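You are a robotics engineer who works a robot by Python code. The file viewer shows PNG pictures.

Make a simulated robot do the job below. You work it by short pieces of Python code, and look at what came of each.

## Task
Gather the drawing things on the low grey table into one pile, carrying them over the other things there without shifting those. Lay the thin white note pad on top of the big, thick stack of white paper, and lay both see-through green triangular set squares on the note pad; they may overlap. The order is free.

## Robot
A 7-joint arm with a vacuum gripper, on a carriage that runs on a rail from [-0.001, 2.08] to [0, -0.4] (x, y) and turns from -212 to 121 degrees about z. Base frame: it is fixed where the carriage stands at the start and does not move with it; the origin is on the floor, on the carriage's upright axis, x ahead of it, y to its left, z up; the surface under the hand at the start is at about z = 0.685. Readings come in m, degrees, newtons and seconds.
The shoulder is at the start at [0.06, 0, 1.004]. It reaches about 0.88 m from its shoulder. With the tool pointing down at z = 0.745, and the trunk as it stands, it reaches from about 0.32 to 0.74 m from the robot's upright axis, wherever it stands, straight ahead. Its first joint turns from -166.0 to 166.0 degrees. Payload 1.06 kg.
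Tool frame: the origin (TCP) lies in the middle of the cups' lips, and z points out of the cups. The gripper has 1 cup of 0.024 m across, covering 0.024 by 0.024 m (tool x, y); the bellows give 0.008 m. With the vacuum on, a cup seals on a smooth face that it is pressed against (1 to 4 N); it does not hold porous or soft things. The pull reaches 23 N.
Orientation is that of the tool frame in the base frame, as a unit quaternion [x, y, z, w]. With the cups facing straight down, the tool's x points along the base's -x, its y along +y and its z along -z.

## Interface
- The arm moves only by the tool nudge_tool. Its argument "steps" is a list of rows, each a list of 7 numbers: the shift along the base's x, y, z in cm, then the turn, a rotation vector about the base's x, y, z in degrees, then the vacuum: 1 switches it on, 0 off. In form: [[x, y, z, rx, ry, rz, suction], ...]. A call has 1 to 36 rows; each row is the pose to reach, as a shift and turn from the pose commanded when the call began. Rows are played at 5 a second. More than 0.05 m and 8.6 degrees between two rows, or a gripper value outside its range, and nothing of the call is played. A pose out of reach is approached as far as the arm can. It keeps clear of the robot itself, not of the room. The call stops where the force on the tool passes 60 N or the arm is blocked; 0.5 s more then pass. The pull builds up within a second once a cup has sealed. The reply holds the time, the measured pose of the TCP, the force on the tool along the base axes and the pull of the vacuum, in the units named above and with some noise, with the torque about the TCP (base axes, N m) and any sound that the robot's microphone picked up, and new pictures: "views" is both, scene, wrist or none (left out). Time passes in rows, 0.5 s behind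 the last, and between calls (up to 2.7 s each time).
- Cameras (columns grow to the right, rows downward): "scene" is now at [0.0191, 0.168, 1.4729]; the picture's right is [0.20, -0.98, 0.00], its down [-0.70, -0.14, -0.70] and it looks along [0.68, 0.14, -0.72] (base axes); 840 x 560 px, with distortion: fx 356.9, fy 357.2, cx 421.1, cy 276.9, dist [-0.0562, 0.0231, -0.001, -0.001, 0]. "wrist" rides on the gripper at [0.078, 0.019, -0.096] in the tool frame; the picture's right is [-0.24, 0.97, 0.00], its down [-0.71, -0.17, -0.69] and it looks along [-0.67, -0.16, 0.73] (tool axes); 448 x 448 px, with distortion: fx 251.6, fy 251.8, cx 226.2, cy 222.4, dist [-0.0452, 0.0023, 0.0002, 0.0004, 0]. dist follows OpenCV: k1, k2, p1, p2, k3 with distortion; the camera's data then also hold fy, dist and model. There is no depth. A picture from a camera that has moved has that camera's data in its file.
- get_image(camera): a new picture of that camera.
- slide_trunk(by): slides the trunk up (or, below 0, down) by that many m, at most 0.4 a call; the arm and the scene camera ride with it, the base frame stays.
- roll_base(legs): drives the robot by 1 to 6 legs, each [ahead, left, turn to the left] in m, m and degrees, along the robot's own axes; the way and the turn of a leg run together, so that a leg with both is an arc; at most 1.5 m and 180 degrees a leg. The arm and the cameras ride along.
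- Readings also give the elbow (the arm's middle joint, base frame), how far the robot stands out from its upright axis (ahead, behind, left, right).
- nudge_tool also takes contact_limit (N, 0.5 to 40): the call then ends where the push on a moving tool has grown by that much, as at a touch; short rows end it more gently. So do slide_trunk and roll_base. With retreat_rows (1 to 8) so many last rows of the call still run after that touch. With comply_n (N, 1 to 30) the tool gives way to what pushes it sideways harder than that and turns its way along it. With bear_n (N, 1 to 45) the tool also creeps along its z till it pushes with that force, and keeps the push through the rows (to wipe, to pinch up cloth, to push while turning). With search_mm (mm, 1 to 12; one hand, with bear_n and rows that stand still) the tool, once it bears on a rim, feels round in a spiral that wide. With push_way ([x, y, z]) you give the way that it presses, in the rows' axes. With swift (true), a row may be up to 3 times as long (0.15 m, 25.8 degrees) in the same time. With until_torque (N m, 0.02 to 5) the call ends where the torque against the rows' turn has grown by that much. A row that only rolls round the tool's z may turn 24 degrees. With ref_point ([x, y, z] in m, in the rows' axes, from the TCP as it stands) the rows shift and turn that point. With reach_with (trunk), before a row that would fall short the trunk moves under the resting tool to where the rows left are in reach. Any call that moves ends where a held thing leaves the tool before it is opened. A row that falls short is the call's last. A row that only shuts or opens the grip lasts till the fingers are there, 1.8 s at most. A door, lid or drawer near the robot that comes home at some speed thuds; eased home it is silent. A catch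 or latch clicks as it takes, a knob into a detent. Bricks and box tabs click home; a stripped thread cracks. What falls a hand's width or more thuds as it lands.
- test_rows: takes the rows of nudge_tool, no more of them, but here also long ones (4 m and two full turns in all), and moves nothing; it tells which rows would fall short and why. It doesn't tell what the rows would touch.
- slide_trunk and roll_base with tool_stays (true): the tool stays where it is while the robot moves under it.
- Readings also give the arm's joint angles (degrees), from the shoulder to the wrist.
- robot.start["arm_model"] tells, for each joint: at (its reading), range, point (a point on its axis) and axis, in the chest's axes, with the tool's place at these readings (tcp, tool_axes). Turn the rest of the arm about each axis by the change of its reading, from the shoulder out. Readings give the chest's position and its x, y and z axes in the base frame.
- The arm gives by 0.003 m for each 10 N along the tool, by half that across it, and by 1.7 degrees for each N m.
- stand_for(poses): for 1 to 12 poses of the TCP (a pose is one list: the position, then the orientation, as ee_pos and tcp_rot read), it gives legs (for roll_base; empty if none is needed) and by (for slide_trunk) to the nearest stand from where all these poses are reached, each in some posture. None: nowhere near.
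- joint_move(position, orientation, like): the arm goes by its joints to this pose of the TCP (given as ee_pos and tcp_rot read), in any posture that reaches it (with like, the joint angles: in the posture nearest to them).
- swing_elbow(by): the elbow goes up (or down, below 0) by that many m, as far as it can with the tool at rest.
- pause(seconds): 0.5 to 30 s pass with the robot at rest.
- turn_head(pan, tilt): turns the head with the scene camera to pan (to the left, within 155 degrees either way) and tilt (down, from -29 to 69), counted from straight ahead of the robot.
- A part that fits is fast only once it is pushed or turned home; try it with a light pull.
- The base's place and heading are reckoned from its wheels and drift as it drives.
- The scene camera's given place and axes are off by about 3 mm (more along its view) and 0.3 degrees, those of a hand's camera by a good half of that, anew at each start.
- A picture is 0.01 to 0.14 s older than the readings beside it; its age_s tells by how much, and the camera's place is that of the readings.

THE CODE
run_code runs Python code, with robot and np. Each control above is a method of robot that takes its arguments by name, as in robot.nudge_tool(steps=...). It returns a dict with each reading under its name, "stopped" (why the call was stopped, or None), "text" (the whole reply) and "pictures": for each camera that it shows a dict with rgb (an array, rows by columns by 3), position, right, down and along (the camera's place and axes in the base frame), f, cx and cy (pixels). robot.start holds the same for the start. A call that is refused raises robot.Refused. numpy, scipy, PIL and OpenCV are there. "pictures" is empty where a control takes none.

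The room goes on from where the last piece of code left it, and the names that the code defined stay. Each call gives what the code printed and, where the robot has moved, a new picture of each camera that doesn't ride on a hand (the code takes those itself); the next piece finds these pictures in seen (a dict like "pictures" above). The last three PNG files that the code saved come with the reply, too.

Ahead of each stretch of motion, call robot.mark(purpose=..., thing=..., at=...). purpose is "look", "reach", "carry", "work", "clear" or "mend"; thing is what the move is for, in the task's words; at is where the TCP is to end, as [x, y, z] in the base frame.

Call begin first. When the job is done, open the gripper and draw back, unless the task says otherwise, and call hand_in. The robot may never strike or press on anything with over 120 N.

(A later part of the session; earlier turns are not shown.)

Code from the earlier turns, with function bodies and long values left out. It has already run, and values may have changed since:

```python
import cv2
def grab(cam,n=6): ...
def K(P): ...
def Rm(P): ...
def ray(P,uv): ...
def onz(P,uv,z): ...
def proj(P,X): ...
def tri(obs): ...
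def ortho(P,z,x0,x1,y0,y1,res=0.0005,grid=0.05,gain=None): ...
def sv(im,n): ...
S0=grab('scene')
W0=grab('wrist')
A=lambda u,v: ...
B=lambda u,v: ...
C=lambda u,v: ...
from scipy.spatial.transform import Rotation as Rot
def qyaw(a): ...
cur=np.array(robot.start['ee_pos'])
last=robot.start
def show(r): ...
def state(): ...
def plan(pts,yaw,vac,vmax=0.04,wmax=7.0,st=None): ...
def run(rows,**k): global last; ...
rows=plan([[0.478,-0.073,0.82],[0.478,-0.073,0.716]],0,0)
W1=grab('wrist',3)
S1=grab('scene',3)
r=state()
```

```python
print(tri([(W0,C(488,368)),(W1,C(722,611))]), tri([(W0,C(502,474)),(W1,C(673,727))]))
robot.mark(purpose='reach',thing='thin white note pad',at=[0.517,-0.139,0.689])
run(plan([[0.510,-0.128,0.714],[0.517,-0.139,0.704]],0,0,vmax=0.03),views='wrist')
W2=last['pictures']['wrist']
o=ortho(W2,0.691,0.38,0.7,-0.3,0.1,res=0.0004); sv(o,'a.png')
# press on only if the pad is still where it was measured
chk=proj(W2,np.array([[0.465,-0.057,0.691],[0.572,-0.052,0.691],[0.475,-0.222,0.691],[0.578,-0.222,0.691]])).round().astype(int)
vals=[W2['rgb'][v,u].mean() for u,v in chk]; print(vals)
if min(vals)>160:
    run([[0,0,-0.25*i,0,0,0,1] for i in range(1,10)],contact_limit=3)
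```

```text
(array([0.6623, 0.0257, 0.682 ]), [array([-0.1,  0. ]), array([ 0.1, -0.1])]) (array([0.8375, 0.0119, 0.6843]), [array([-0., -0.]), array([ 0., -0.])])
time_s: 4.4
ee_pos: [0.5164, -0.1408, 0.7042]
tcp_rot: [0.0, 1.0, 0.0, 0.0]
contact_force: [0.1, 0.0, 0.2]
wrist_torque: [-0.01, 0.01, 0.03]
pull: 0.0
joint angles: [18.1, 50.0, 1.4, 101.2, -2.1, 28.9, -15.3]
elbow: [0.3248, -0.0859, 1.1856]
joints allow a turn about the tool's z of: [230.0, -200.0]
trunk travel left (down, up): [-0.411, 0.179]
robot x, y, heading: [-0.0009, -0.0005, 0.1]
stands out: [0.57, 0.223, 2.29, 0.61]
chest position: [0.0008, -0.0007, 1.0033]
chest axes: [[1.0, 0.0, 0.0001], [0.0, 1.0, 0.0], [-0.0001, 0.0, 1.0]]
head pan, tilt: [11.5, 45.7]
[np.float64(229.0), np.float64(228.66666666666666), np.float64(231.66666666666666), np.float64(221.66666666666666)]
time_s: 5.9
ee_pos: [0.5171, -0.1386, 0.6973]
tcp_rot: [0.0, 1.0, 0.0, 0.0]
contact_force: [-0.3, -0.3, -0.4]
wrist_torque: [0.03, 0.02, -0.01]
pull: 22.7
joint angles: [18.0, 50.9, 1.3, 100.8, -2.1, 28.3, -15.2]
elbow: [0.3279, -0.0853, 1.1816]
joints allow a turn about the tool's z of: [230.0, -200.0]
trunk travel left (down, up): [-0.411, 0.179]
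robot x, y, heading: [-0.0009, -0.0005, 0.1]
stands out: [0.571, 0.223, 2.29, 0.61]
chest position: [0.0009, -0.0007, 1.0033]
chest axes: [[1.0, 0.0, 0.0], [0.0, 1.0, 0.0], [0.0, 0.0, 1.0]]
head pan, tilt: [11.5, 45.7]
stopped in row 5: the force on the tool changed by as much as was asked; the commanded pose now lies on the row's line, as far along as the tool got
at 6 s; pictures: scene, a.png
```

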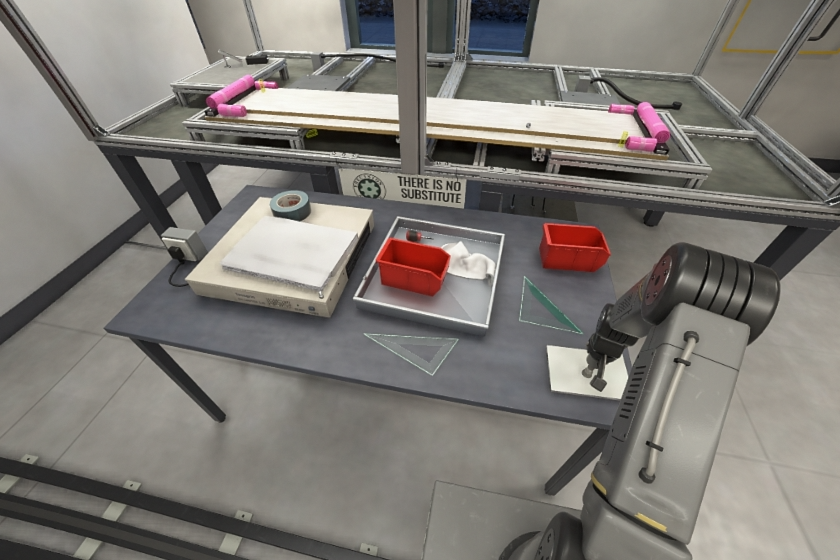

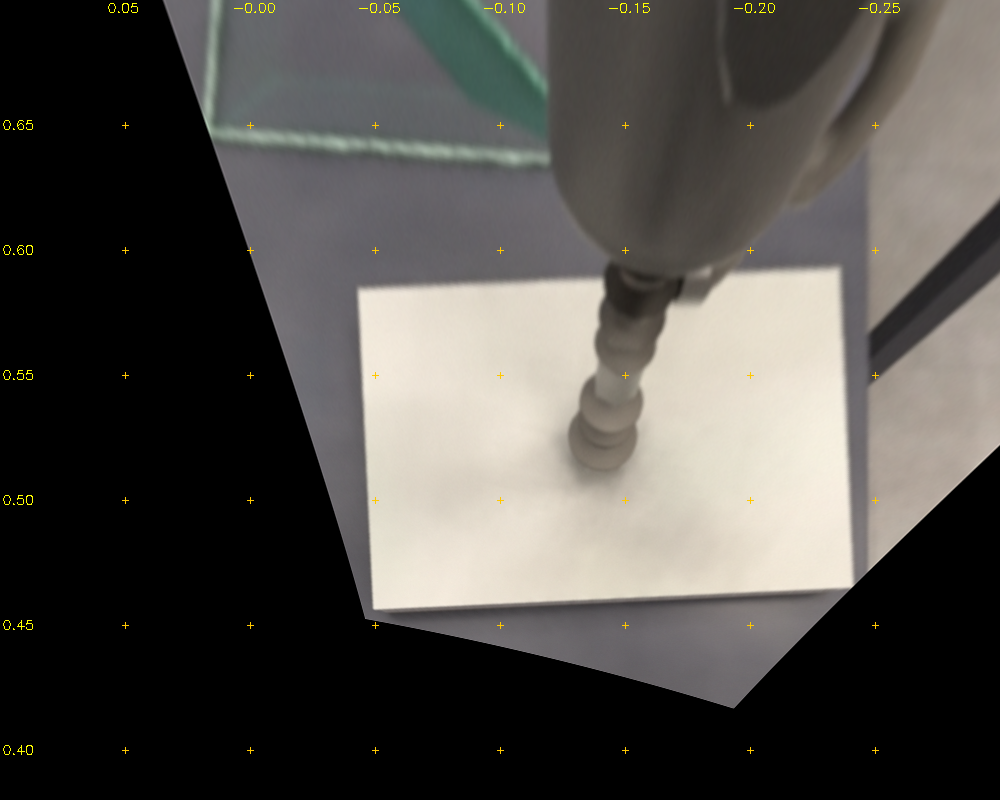

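```python
robot.mark(purpose='carry',thing='thin white note pad',at=[0.725,0.713,0.787])
run(plan([[0.517,-0.139,0.78],[0.53,-0.08,0.875]],-6.5,1,vmax=0.035),views='wrist')
if last['pull']>15 and not last['stopped']:
    last=robot.roll_base(legs=[[0,0.69,0]]); print(last['text'])
S2=grab('scene'); W3=grab('wrist',2)
sv(cv2.resize(W3['rgb'],None,fx=2,fy=2,interpolation=cv2.INTER_CUBIC),'a.png')
im=cv2.resize(S2['rgbf'][190:390,400:680],None,fx=5,fy=5,interpolation=cv2.INTER_CUBIC); sv(np.clip(im,0,255).astype(np.uint8),'b.png')
```

```text
time_s: 7.9
ee_pos: [0.5292, -0.0786, 0.8742]
tcp_rot: [0.056, 0.998, 0.0, 0.001]
contact_force: [0.2, 0.6, -1.5]
wrist_torque: [0.02, 0.0, 0.03]
pull: 23.1
joint angles: [10.0, 28.6, 0.6, 103.2, -0.2, 48.0, -2.9]
elbow: [0.2481, -0.0343, 1.2791]
joints allow a turn about the tool's z of: [220.0, -210.0]
trunk travel left (down, up): [-0.411, 0.179]
robot x, y, heading: [-0.0009, -0.0005, 0.1]
stands out: [0.579, 0.223, 2.29, 0.61]
chest position: [0.001, -0.0007, 1.0033]
chest axes: [[1.0, 0.0, -0.0001], [0.0, 1.0, 0.0], [0.0001, 0.0, 1.0]]
head pan, tilt: [11.5, 45.7]
time_s: 11.7
ee_pos: [0.5288, 0.6126, 0.875]
tcp_rot: [0.053, 0.999, 0.001, 0.0]
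contact_force: [0.2, 0.0, -1.9]
wrist_torque: [0.02, 0.02, 0.01]
pull: 22.9
joint angles: [10.0, 28.6, 0.6, 103.2, -0.2, 48.1, -3.0]
elbow: [0.2471, 0.6572, 1.2777]
trunk travel left (down, up): [-0.411, 0.179]
robot x, y, heading: [0.0028, 0.6851, 0.2]
stands out: [0.579, 0.223, 1.604, 1.298]
chest position: [-0.0011, 0.6865, 1.0036]
chest axes: [[1.0, 0.0068, -0.0002], [-0.0068, 1.0, 0.0003], [0.0002, -0.0003, 1.0]]
head pan, tilt: [11.5, 45.7]
at 12 s; pictures: scene, a.png, b.png
```

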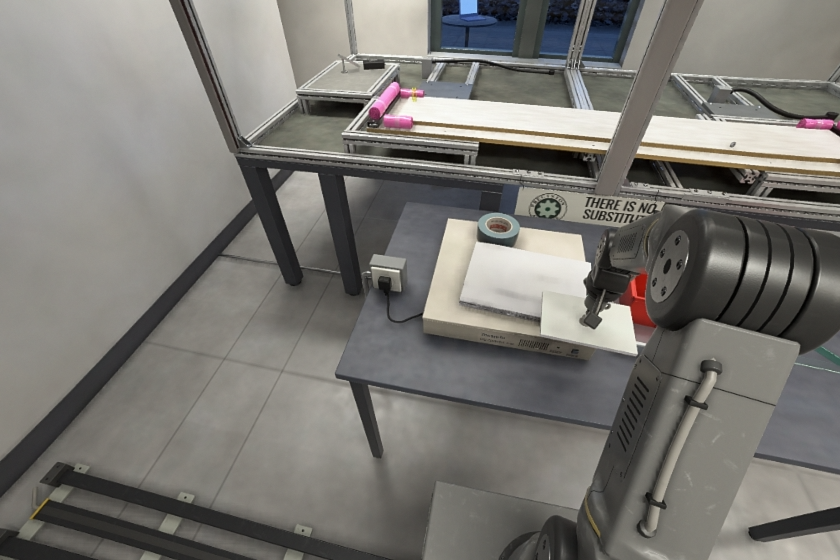

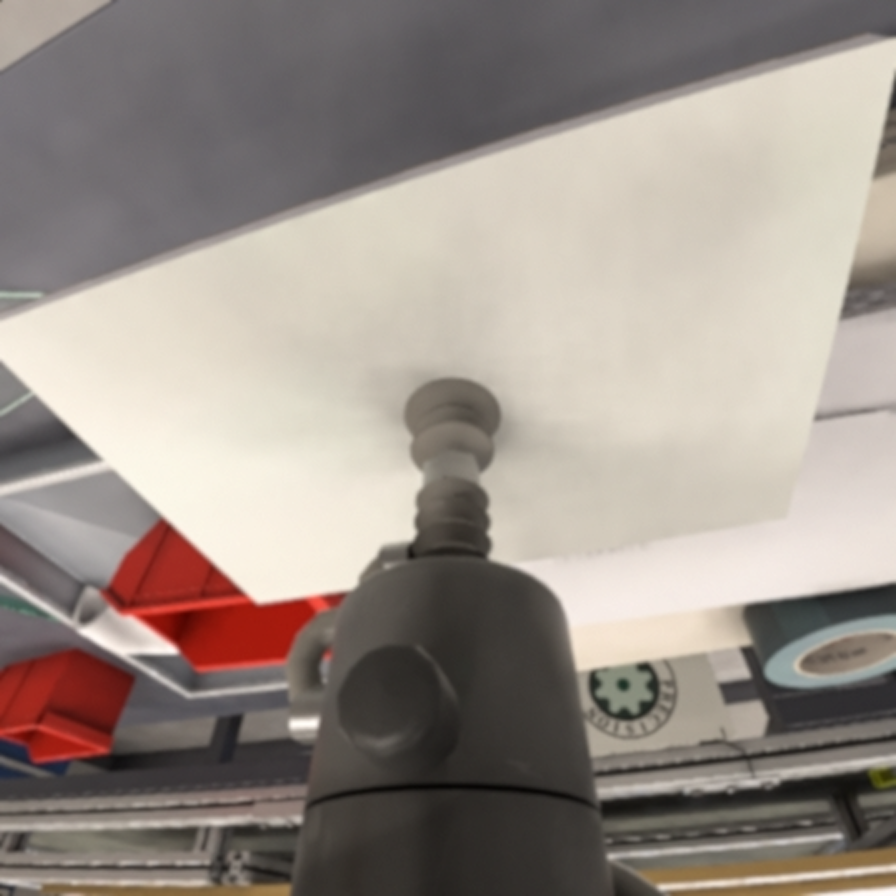

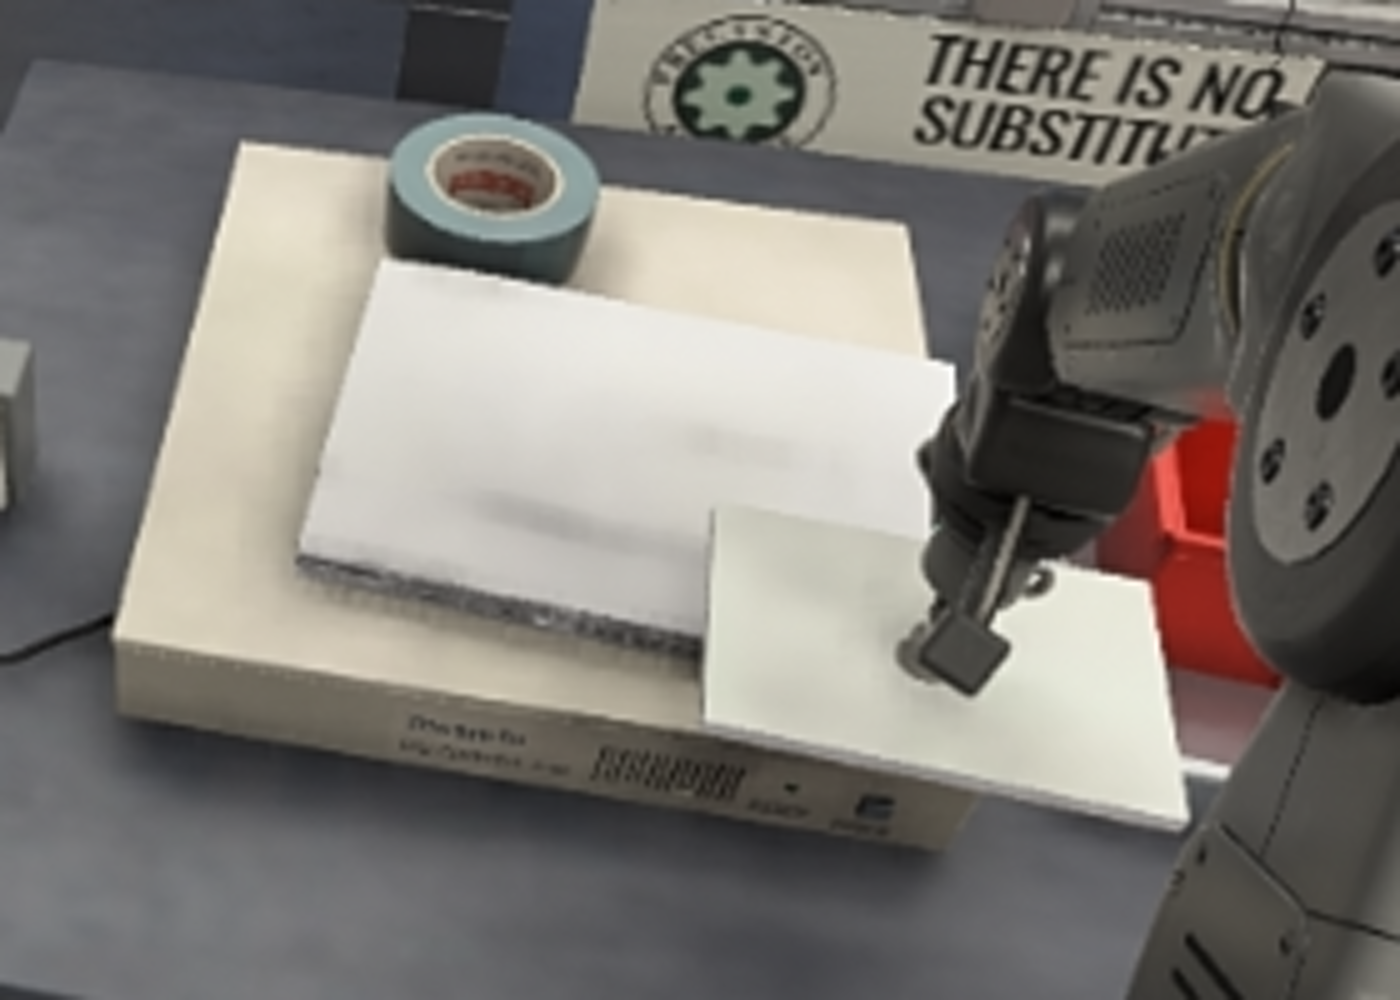

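```python
D=lambda u,v:(400+(u+.5)/5-.5,190+(v+.5)/5-.5)
E=lambda u,v:(205+(u+.5)/8-.5,200+(v+.5)/8-.5)
for n,a,d in [('box NL',B(226,598),D(113,637)),('box FL',B(598,185),D(242,142)),('box FR',B(1163,248),D(905,226)),('box bot NL',B(283,677),D(119,712)),('box bot NR',B(950,787),D(942,852)),('table FL',B(535,126),D(33,61)),
  ('stack FL',E(482,127),D(383,259)),('stack FR',E(1216,262),D(953,365)),('stack NL',E(127,505),D(299,548))]:
    print(n,*tri([(S0,a),(S2,d)]))
sv(ortho(S2,0.78,0.52,1.0,0.48,1.0,res=0.0005,gain=(130,255)),'a.png')
sv(ortho(S0,0.78,0.52,1.0,0.48,1.0,res=0.0005,gain=(130,255)),'b.png')
sv(ortho(W3,0.78,0.52,1.0,0.48,1.0,res=0.0005,gain=(100,255)),'c.png')
```

```text
box NL [0.5654 0.9679 0.7536] [array([ 0.1, -0.4]), array([-0.1,  0.5])]
box FL [0.9879 0.9678 0.7579] [array([-0. , -0.3]), array([-0. ,  0.3])]
box FR [0.9897 0.5377 0.7585] [array([-0. , -0.1]), array([0. , 0.1])]
box bot NL [0.566  0.9647 0.6871] [array([ 0.1, -0.7]), array([-0.1,  0.8])]
box bot NR [0.5662 0.5387 0.6895] [array([-0.,  0.]), array([ 0., -0.])]
table FL [1.1681 1.1575 0.678 ] [array([-0. , -0.2]), array([0. , 0.2])]
stack FL [0.855  0.8631 0.7833] [array([-0. , -0.3]), array([-0. ,  0.4])]
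stack FR [0.8279 0.5356 0.7851] [array([ 0. , -0.4]), array([-0. ,  0.4])]
stack NL [0.6268 0.8825 0.7755] [array([-0. ,  0.1]), array([ 0. , -0.1])]
at 12 s; pictures: a.png, b.png, c.png
```

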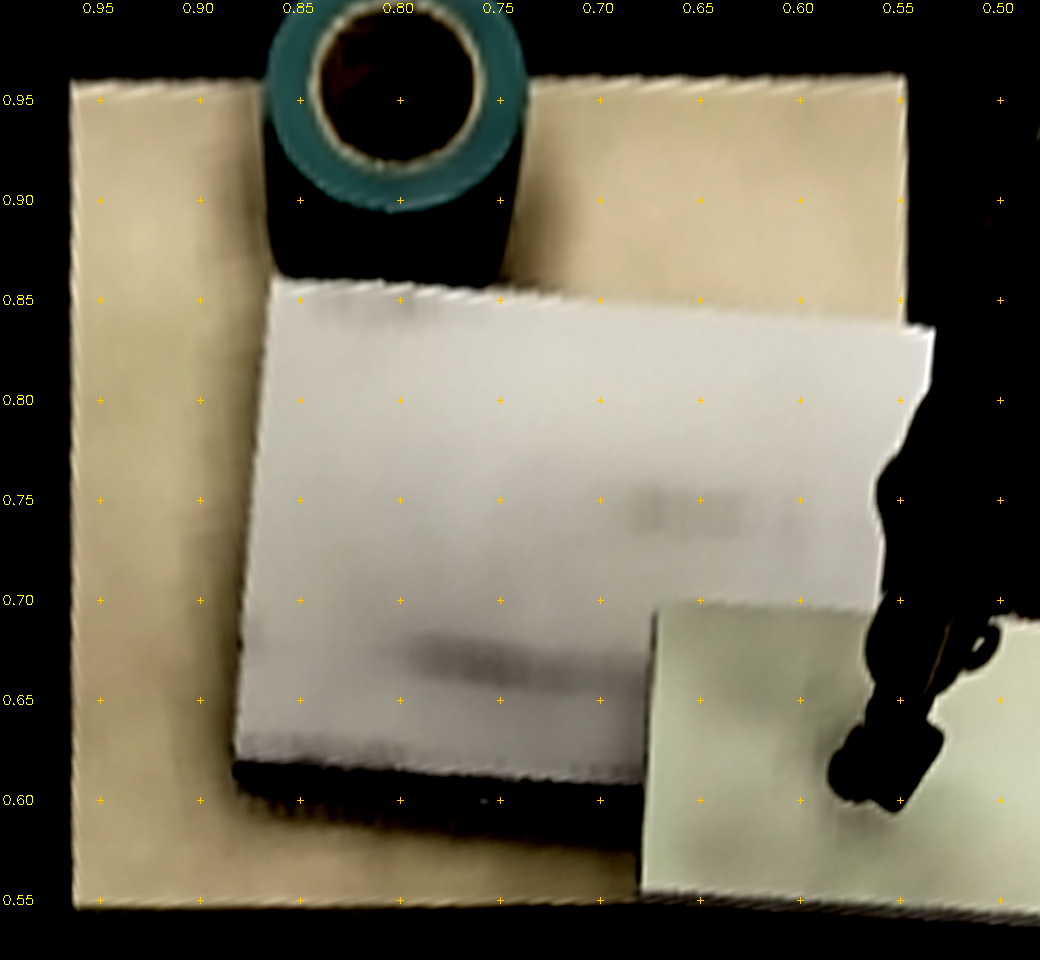

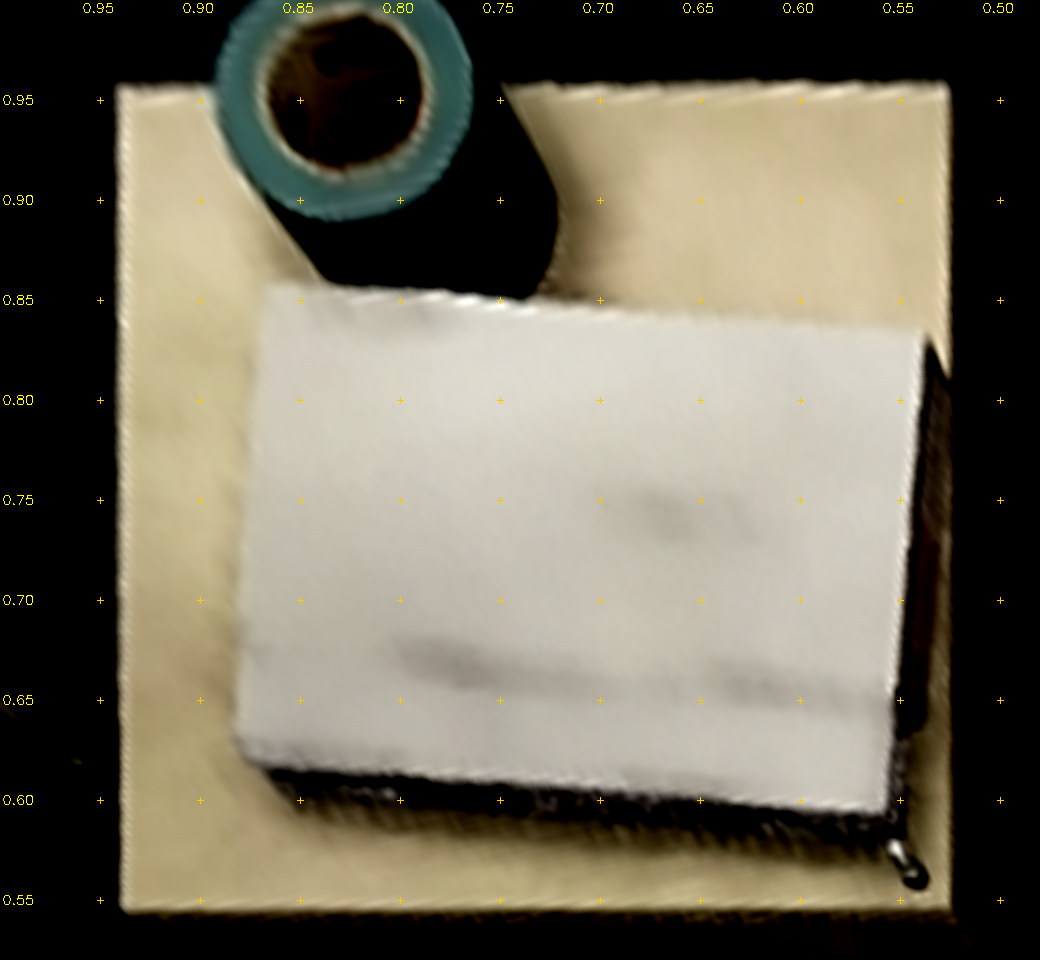

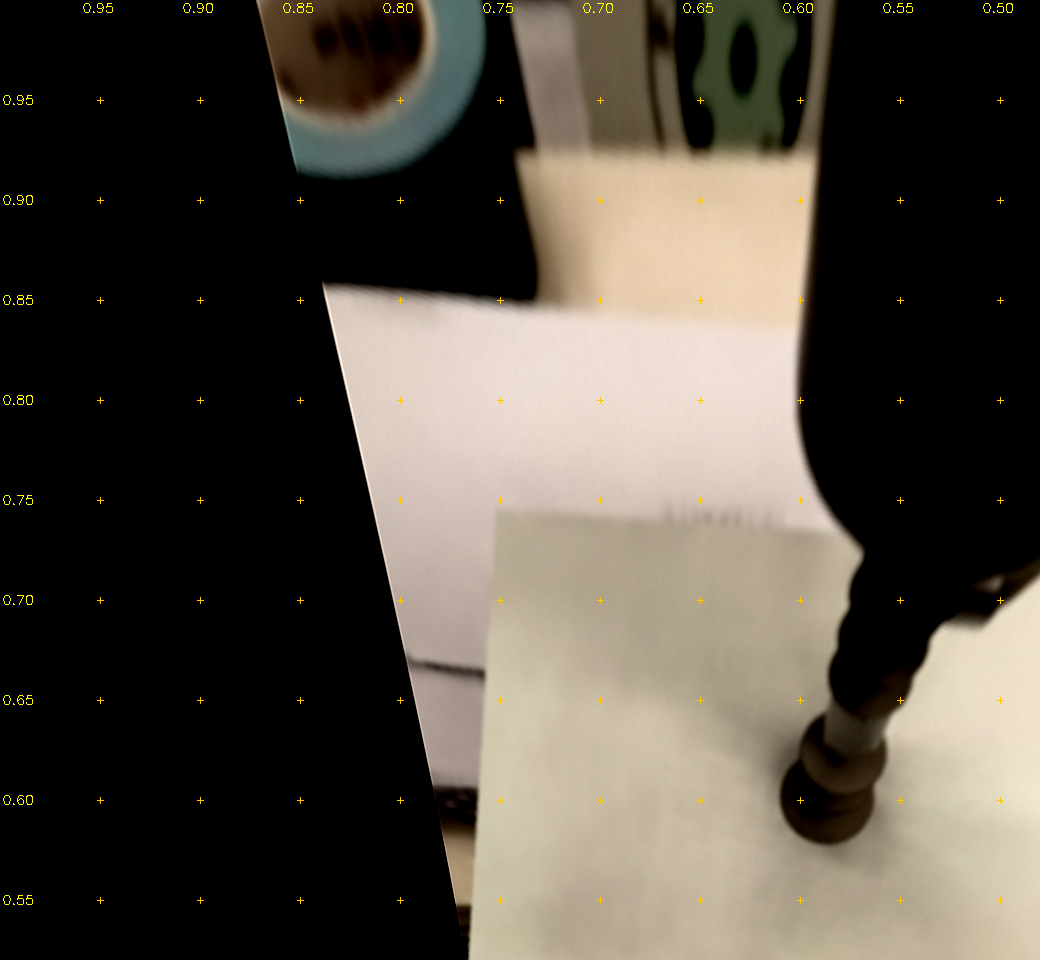

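```python
robot.mark(purpose='carry',thing='thin white note pad',at=[0.721,0.712,0.791])
run(plan([[0.721,0.712,0.865],[0.721,0.712,0.808]],-6.5,1,vmax=0.033),views='both')
Sx=last['pictures']['scene']
sv(ortho(Sx,0.78,0.52,1.0,0.48,1.0,res=0.0005,gain=(100,255)),'a.png')
if not last['stopped']:
    run([[0,0,-0.25*i,0,0,0,1] for i in range(1,14)],contact_limit=3,views='wrist')
    sv(cv2.resize(last['pictures']['wrist']['rgb'],None,fx=2,fy=2,interpolation=cv2.INTER_CUBIC),'b.png')
```

```text
time_s: 14.0
ee_pos: [0.7214, 0.7133, 0.8066]
tcp_rot: [0.056, 0.998, 0.002, 0.003]
contact_force: [0.2, 0.5, -2.1]
wrist_torque: [0.02, 0.01, 0.01]
pull: 23.1
joint angles: [-1.4, 68.5, 1.1, 41.6, -0.9, 69.6, 9.0]
elbow: [0.379, 0.6987, 1.0911]
joints allow a turn about the tool's z of: [170.0, -190.0]
trunk travel left (down, up): [-0.411, 0.179]
robot x, y, heading: [0.0027, 0.6855, 0.2]
stands out: [0.764, 0.223, 1.603, 1.298]
chest position: [0.0003, 0.6886, 1.0031]
chest axes: [[1.0, 0.0069, -0.0002], [-0.0069, 1.0, 0.0], [0.0002, 0.0, 1.0]]
head pan, tilt: [11.5, 45.7]
time_s: 15.8
ee_pos: [0.7214, 0.7126, 0.797]
tcp_rot: [0.056, 0.998, 0.002, 0.003]
contact_force: [0.3, -0.2, -0.4]
wrist_torque: [0.01, 0.03, 0.02]
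pull: 22.6
joint angles: [-1.3, 69.4, 1.0, 41.8, -0.9, 68.5, 8.9]
elbow: [0.3826, 0.6985, 1.0871]
joints allow a turn about the tool's z of: [170.0, -190.0]
trunk travel left (down, up): [-0.411, 0.179]
robot x, y, heading: [0.0027, 0.6855, 0.2]
stands out: [0.764, 0.223, 1.603, 1.298]
chest position: [0.0002, 0.6886, 1.003]
chest axes: [[1.0, 0.0069, 0.0], [-0.0069, 1.0, 0.0], [0.0, 0.0, 1.0]]
head pan, tilt: [11.5, 45.7]
stopped in row 7: the force on the tool changed by as much as was asked; the commanded pose now lies on the row's line, as far along as the tool got
at 16 s; pictures: scene, a.png, b.png
```

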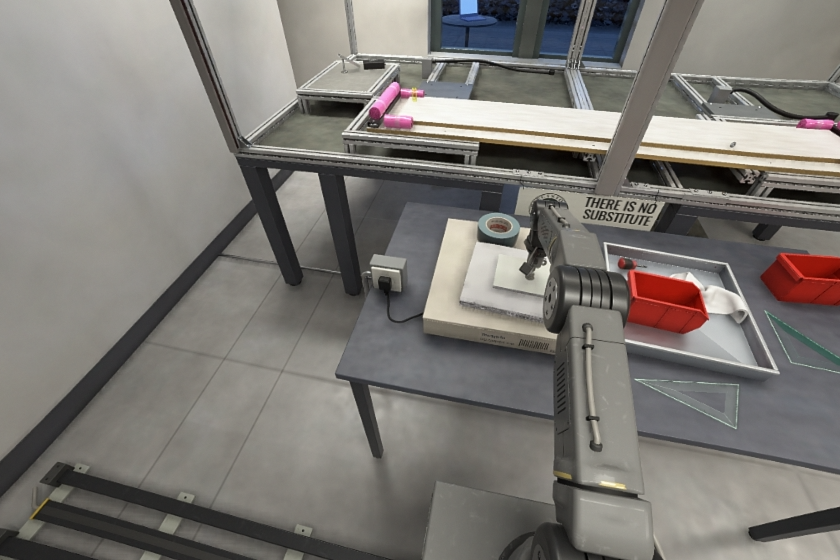

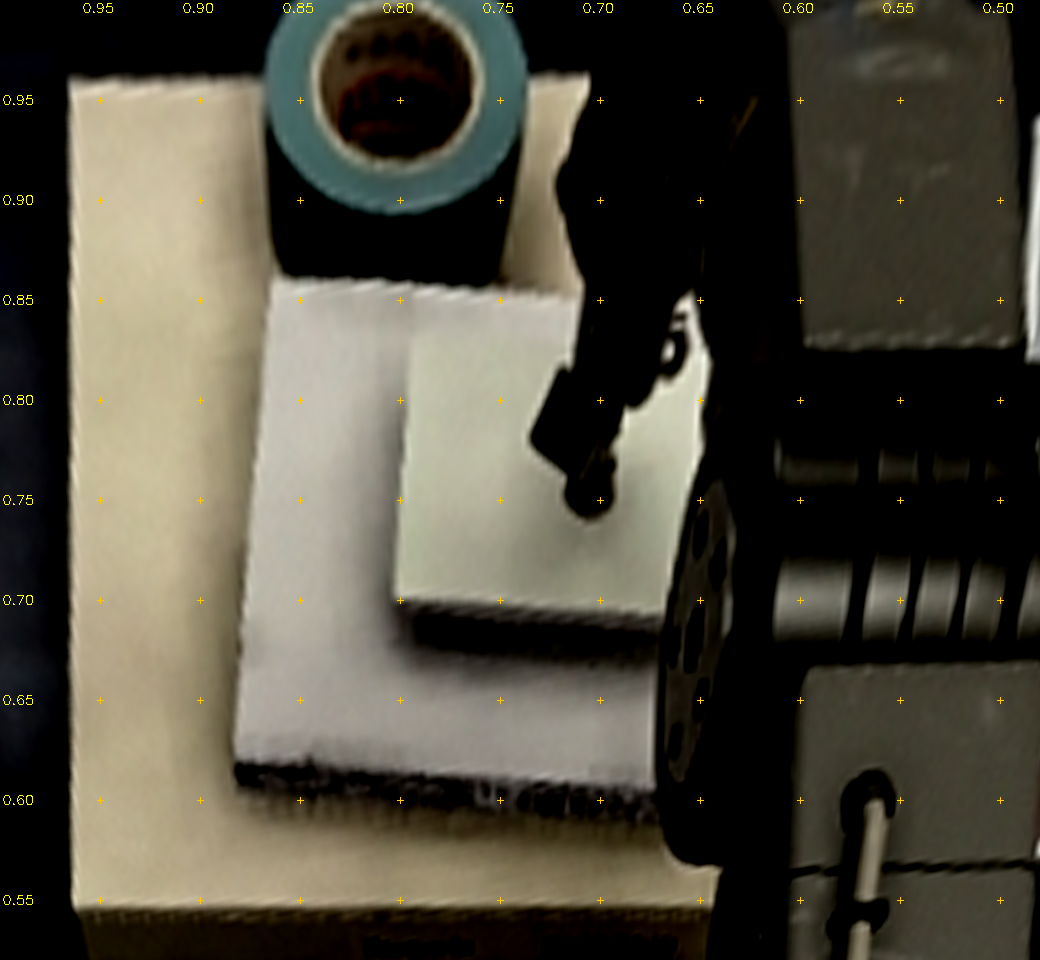

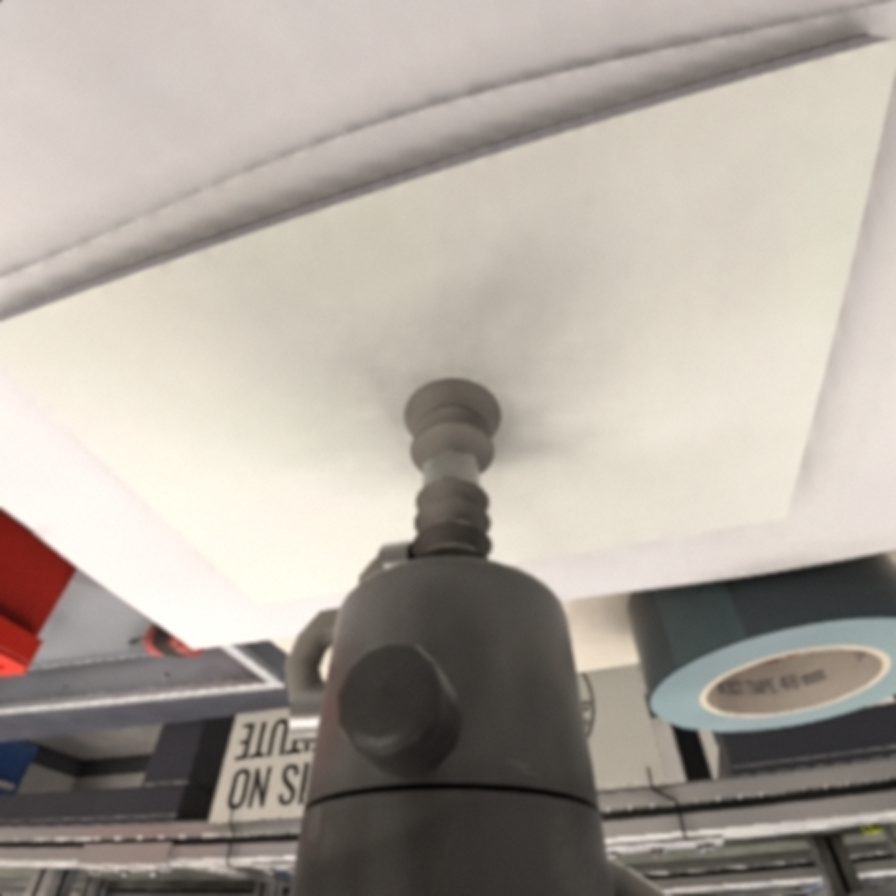

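```python
S3=grab('scene',3)
sv(ortho(S3,0.687,0.40,0.62,0.14,0.47,res=0.0003,grid=0.02,gain=(60,180)),'a.png')
robot.mark(purpose='clear',thing='thin white note pad',at=[0.718,0.710,0.825])
run([[0,0,0,0,0,0,0],[0,0,0.1,0,0,0,0],[0,0,0.4,0,0,0,0],[0,0,1.4,0,0,0,0],[-0.3,-0.2,2.8,0,0,0,0]],views='wrist')
W4=last['pictures']['wrist']
if last['pull']<1:
    robot.mark(purpose='reach',thing='long see-through green set square',at=[0.521,0.352,0.688])
    run(plan([[0.68,0.66,0.87],[0.521,0.37,0.86],[0.521,0.352,0.725]],-20,0))
    W5=grab('wrist',4)
    sv(cv2.resize(W5['rgb'],None,fx=2,fy=2,interpolation=cv2.INTER_CUBIC),'b.png')
    sv(ortho(W5,0.687,0.40,0.62,0.14,0.47,res=0.0003,grid=0.02,gain=(60,200)),'c.png')
```

```text
time_s: 17.7
ee_pos: [0.7194, 0.71, 0.8254]
tcp_rot: [0.056, 0.998, 0.002, 0.003]
contact_force: [0.5, -0.4, 0.7]
wrist_torque: [0.0, 0.02, 0.04]
pull: 0.0
joint angles: [-1.1, 66.2, 1.0, 43.3, -0.9, 70.2, 8.7]
elbow: [0.3776, 0.6957, 1.1048]
joints allow a turn about the tool's z of: [170.0, -190.0]
trunk travel left (down, up): [-0.411, 0.179]
robot x, y, heading: [0.0027, 0.6855, 0.2]
stands out: [0.761, 0.223, 1.603, 1.298]
chest position: [0.0001, 0.6886, 1.0031]
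chest axes: [[1.0, 0.0069, 0.0001], [-0.0069, 1.0, 0.0], [-0.0001, 0.0, 1.0]]
head pan, tilt: [11.5, 45.7]
time_s: 21.0
ee_pos: [0.5187, 0.3493, 0.7249]
tcp_rot: [0.174, 0.985, -0.001, -0.003]
contact_force: [-0.2, 0.3, -1.0]
wrist_torque: [0.01, -0.02, 0.02]
pull: 0.0
joint angles: [34.4, 58.5, -3.4, 77.4, 3.8, 44.5, -18.5]
elbow: [0.3091, 0.518, 1.147]
joints allow a turn about the tool's z of: [220.0, -190.0]
trunk travel left (down, up): [-0.411, 0.179]
robot x, y, heading: [0.0027, 0.6855, 0.2]
stands out: [0.576, 0.223, 1.603, 1.298]
chest position: [0.0001, 0.6886, 1.0031]
chest axes: [[1.0, 0.0069, 0.0], [-0.0069, 1.0, 0.0], [0.0, 0.0, 1.0]]
head pan, tilt: [11.5, 45.7]
at 21 s; pictures: scene, a.png, b.png, c.png
```

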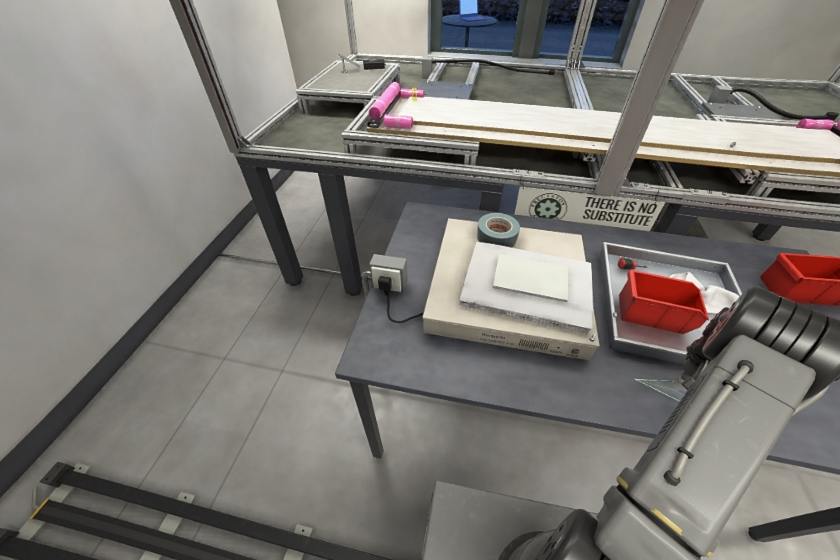

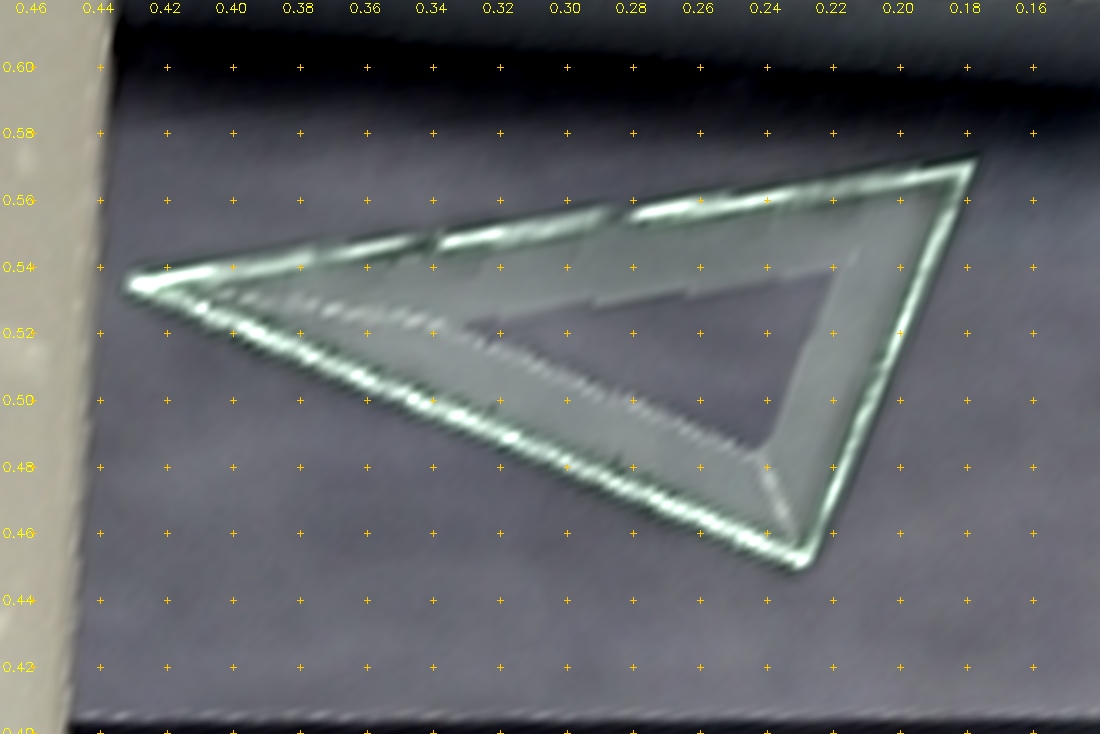

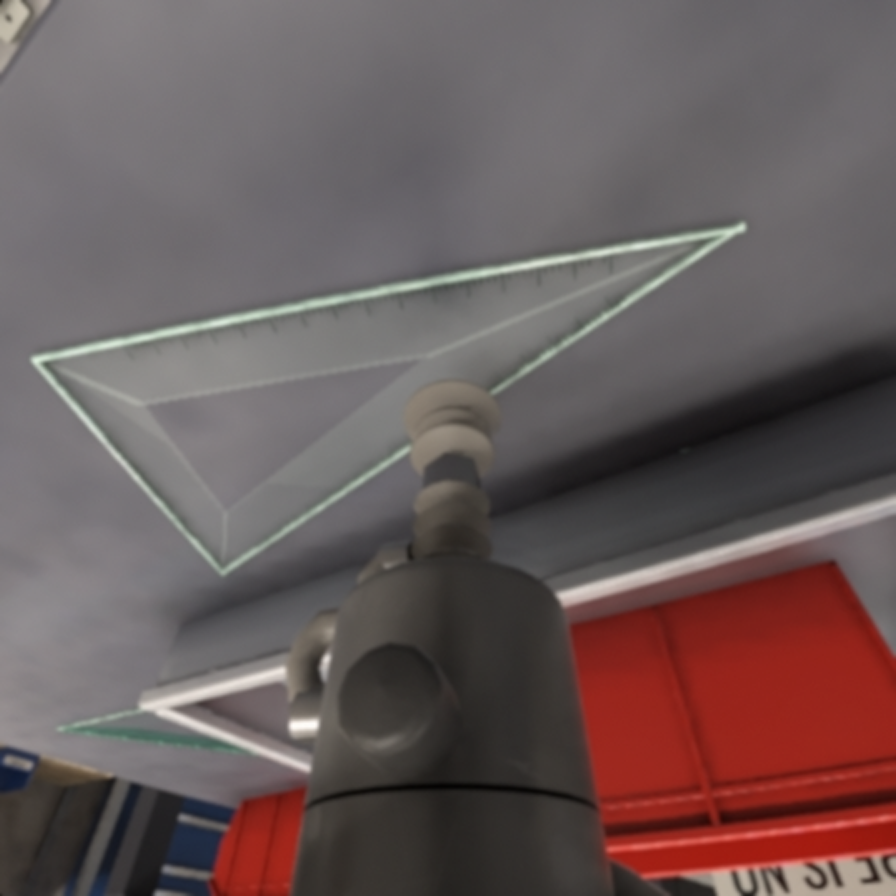

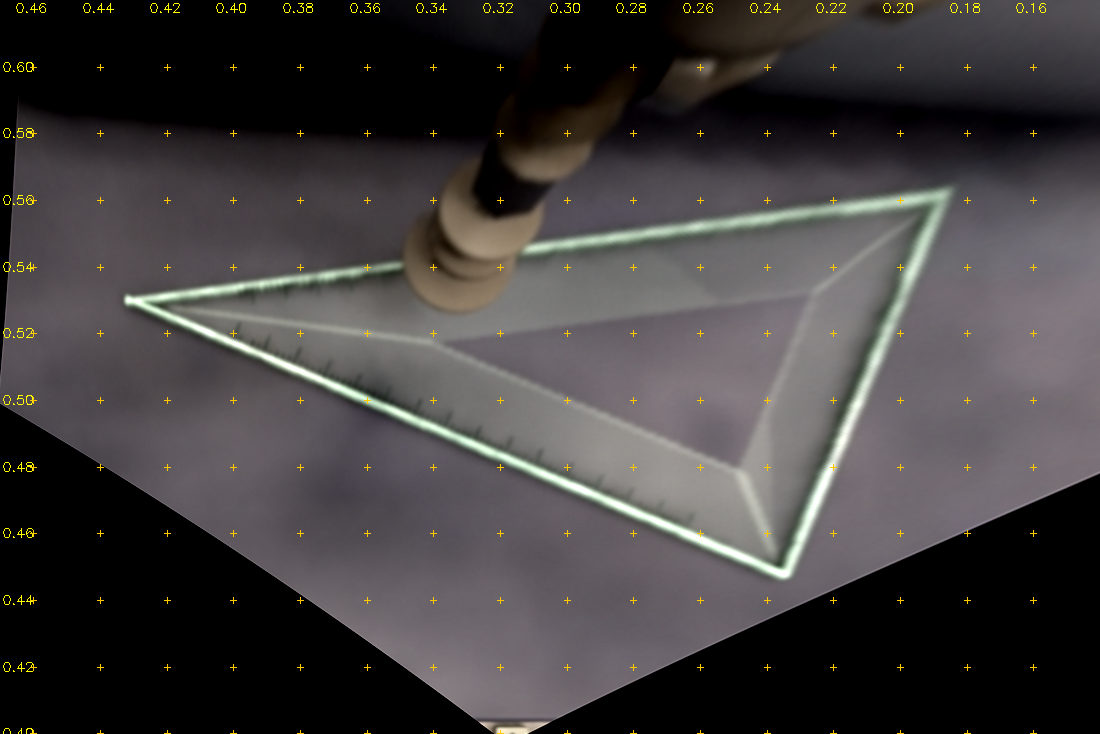

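```python
# tool pose from the wrist camera's pose (settled reading)
Rt0=Rot.from_quat(robot.start['tcp_rot']).as_matrix()
Rct=Rm(W0)@Rt0; tc=Rm(W0)@(np.array(robot.start['ee_pos'])-W0['position'])
def settled(P=None):
    P=P or grab('wrist',3)
    return {'ee_pos':P['position']+Rm(P).T@tc,'tcp_rot':Rot.from_matrix(Rm(P).T@Rct).as_quat()}
W5b=grab('wrist',4); st=settled(W5b); print(st)
diff=np.abs(W5b['rgbf']-W5['rgbf']).max(2); print('changed px',(diff>40).sum())
S4=grab('scene',4)
sv(ortho(S4,0.794,0.56,0.9,0.5,0.92,res=0.0004,gain=(130,255)),'b.png')
if (diff>40).sum()<300:
    g=np.array([0.520,0.357]); d=(g-st['ee_pos'][:2])*100; h=(st['ee_pos'][2]-0.698)*100
    robot.mark(purpose='reach',thing='long see-through green set square',at=[0.520,0.357,0.688])
    n=6
    rows=[[float(d[0]*min(1,i/4)),float(d[1]*min(1,i/4)),float(-h*i/n),0,0,0,0] for i in range(1,n+1)]+[[float(d[0]),float(d[1]),float(-h-0.22*i),0,0,0,1] for i in range(1,10)]
    run(rows,contact_limit=3,views='wrist')
    sv(cv2.resize(last['pictures']['wrist']['rgb'],None,fx=2,fy=2,interpolation=cv2.INTER_CUBIC),'a.png')
else:
    sv(ortho(W5b,0.687,0.40,0.62,0.14,0.47,res=0.0003,grid=0.02,gain=(60,200)),'c.png')
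```

```text
{'ee_pos': array([0.518 , 0.3501, 0.7231]), 'tcp_rot': array([ 0.1755,  0.9845, -0.0012, -0.0032])}
changed px 0
time_s: 24.3
ee_pos: [0.5222, 0.3585, 0.6866]
tcp_rot: [0.174, 0.985, 0.0, -0.003]
contact_force: [0.0, -0.1, 0.4]
wrist_torque: [0.01, 0.0, -0.01]
pull: 22.5
joint angles: [33.7, 62.9, -3.3, 75.8, 4.0, 41.6, -17.7]
elbow: [0.3178, 0.5111, 1.1205]
joints allow a turn about the tool's z of: [220.0, -190.0]
trunk travel left (down, up): [-0.411, 0.179]
robot x, y, heading: [0.0027, 0.6855, 0.2]
stands out: [0.58, 0.223, 1.603, 1.298]
chest position: [0.0001, 0.6886, 1.003]
chest axes: [[1.0, 0.0069, 0.0], [-0.0069, 1.0, 0.0], [0.0, 0.0, 1.0]]
head pan, tilt: [11.5, 45.7]
stopped in row 14: the force on the tool changed by as much as was asked; the commanded pose now lies on the row's line, as far along as the tool got
at 24 s; pictures: scene, b.png, a.png
```

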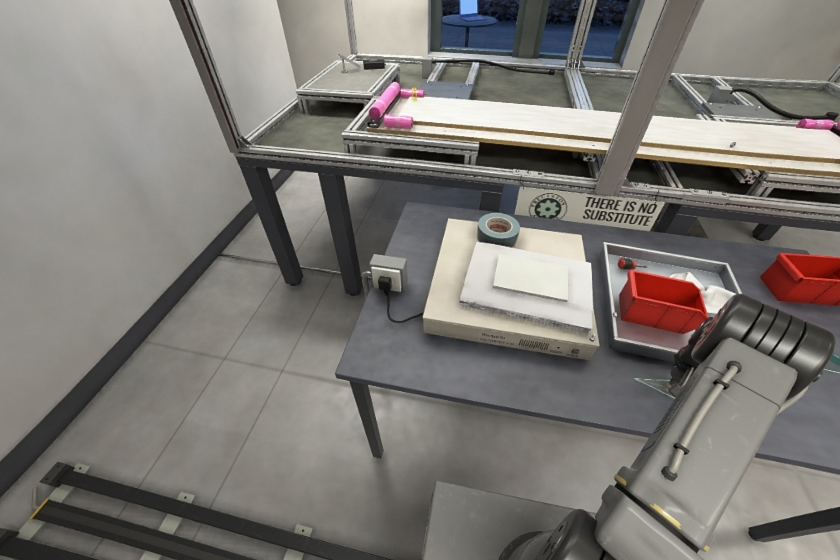

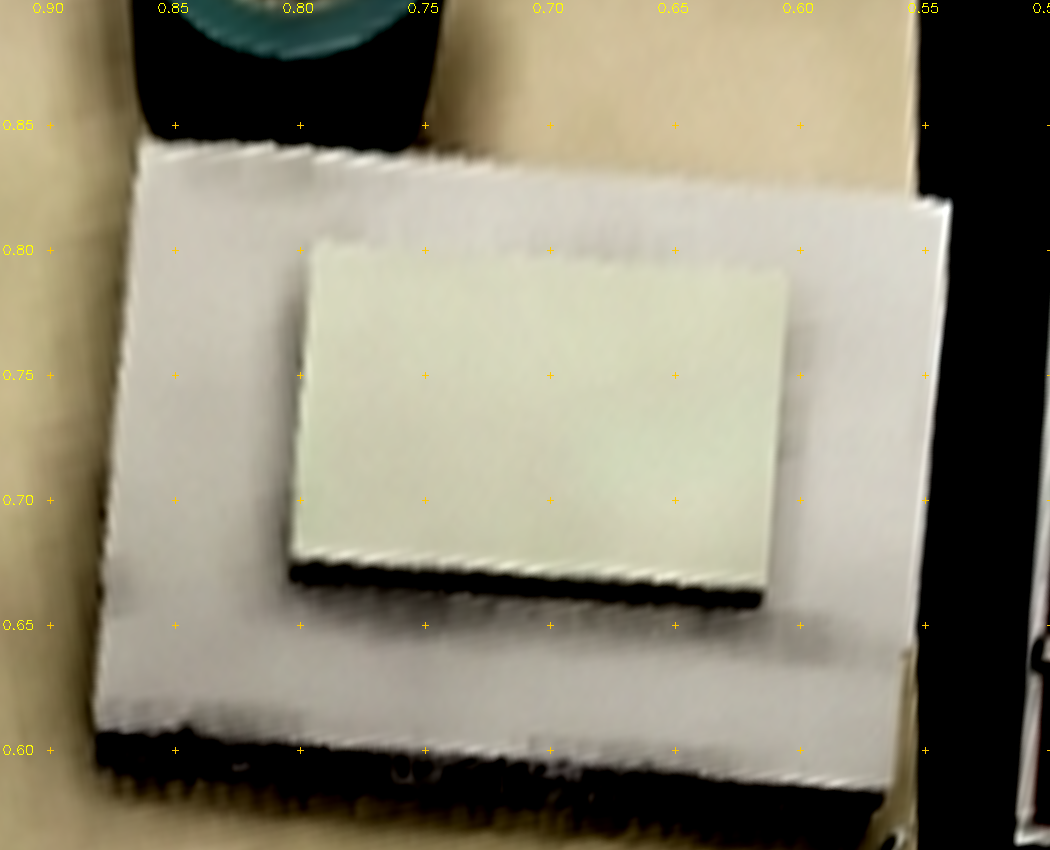

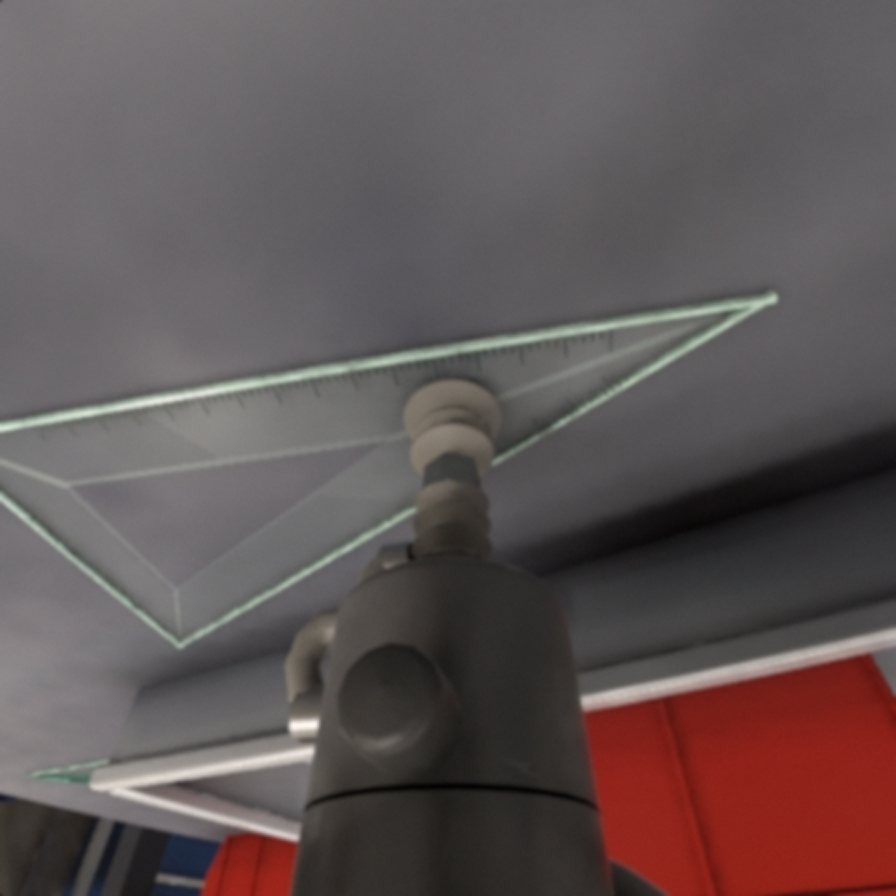

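```python
def edge_score(P,pts):
    im=P['rgb'].astype(float); g=im[...,1]-(im[...,0]+im[...,2])/2
    return [round(float(g[int(v)-3:int(v)+4,int(u)-3:int(u)+4].max()),1) for u,v in pts]
pts=[C(181,644),C(100,575),C(60,419),C(300,575),C(700,308)]
print(edge_score(last['pictures']['wrist'],pts))
robot.mark(purpose='carry',thing='long see-through green set square',at=[0.700,0.770,0.80])
run(plan([[0.522,0.3585,0.79],[0.528,0.385,0.845]],-17,1,vmax=0.033),views='wrist')
W6=last['pictures']['wrist']; sc_=edge_score(W6,pts); print(sc_)
sv(cv2.resize(W6['rgb'],None,fx=2,fy=2,interpolation=cv2.INTER_CUBIC),'a.png')
if last['pull']>15 and min(sc_)>10:
    run(plan([[0.56,0.46,0.88],[0.695,0.76,0.875],[0.700,0.770,0.818]],-1.7,1,vmax=0.036))
    W7=grab('wrist',3)
    sv(cv2.resize(W7['rgb'],None,fx=2,fy=2,interpolation=cv2.INTER_CUBIC),'b.png')
    sv(ortho(W7,0.796,0.6,0.9,0.52,0.92,res=0.0004,gain=(130,255)),'c.png')
```

```text
[14.5, 11.5, 17.0, 15.0, 18.0]
time_s: 26.1
ee_pos: [0.5276, 0.3857, 0.8448]
tcp_rot: [0.15, 0.989, -0.001, 0.0]
contact_force: [0.6, -1.0, 0.7]
wrist_torque: [0.01, -0.04, -0.01]
pull: 22.9
joint angles: [31.0, 43.5, -3.3, 82.8, 2.7, 53.6, -17.4]
elbow: [0.2795, 0.5566, 1.2183]
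joints allow a turn about the tool's z of: [220.0, -190.0]
trunk travel left (down, up): [-0.411, 0.179]
robot x, y, heading: [0.0027, 0.6855, 0.2]
stands out: [0.583, 0.223, 1.603, 1.298]
chest position: [0.0002, 0.6885, 1.0031]
chest axes: [[1.0, 0.0069, -0.0001], [-0.0069, 1.0, 0.0], [0.0001, 0.0, 1.0]]
head pan, tilt: [11.5, 45.7]
[15.0, 14.0, 17.0, 14.5, 17.0]
time_s: 29.6
ee_pos: [0.6976, 0.7689, 0.8183]
tcp_rot: [0.012, 1.0, -0.001, 0.002]
contact_force: [0.0, -0.6, -0.3]
wrist_torque: [0.02, -0.01, 0.03]
pull: 22.8
joint angles: [-6.0, 62.4, 2.1, 51.6, -2.2, 65.8, 9.6]
elbow: [0.3667, 0.7248, 1.1245]
joints allow a turn about the tool's z of: [180.0, -200.0]
trunk travel left (down, up): [-0.411, 0.179]
robot x, y, heading: [0.0027, 0.6855, 0.2]
stands out: [0.743, 0.223, 1.603, 1.298]
chest position: [-0.0001, 0.6886, 1.0031]
chest axes: [[1.0, 0.0069, 0.0002], [-0.0069, 1.0, 0.0], [-0.0002, 0.0, 1.0]]
head pan, tilt: [11.5, 45.7]
at 30 s; pictures: scene, a.png, b.png, c.png
```

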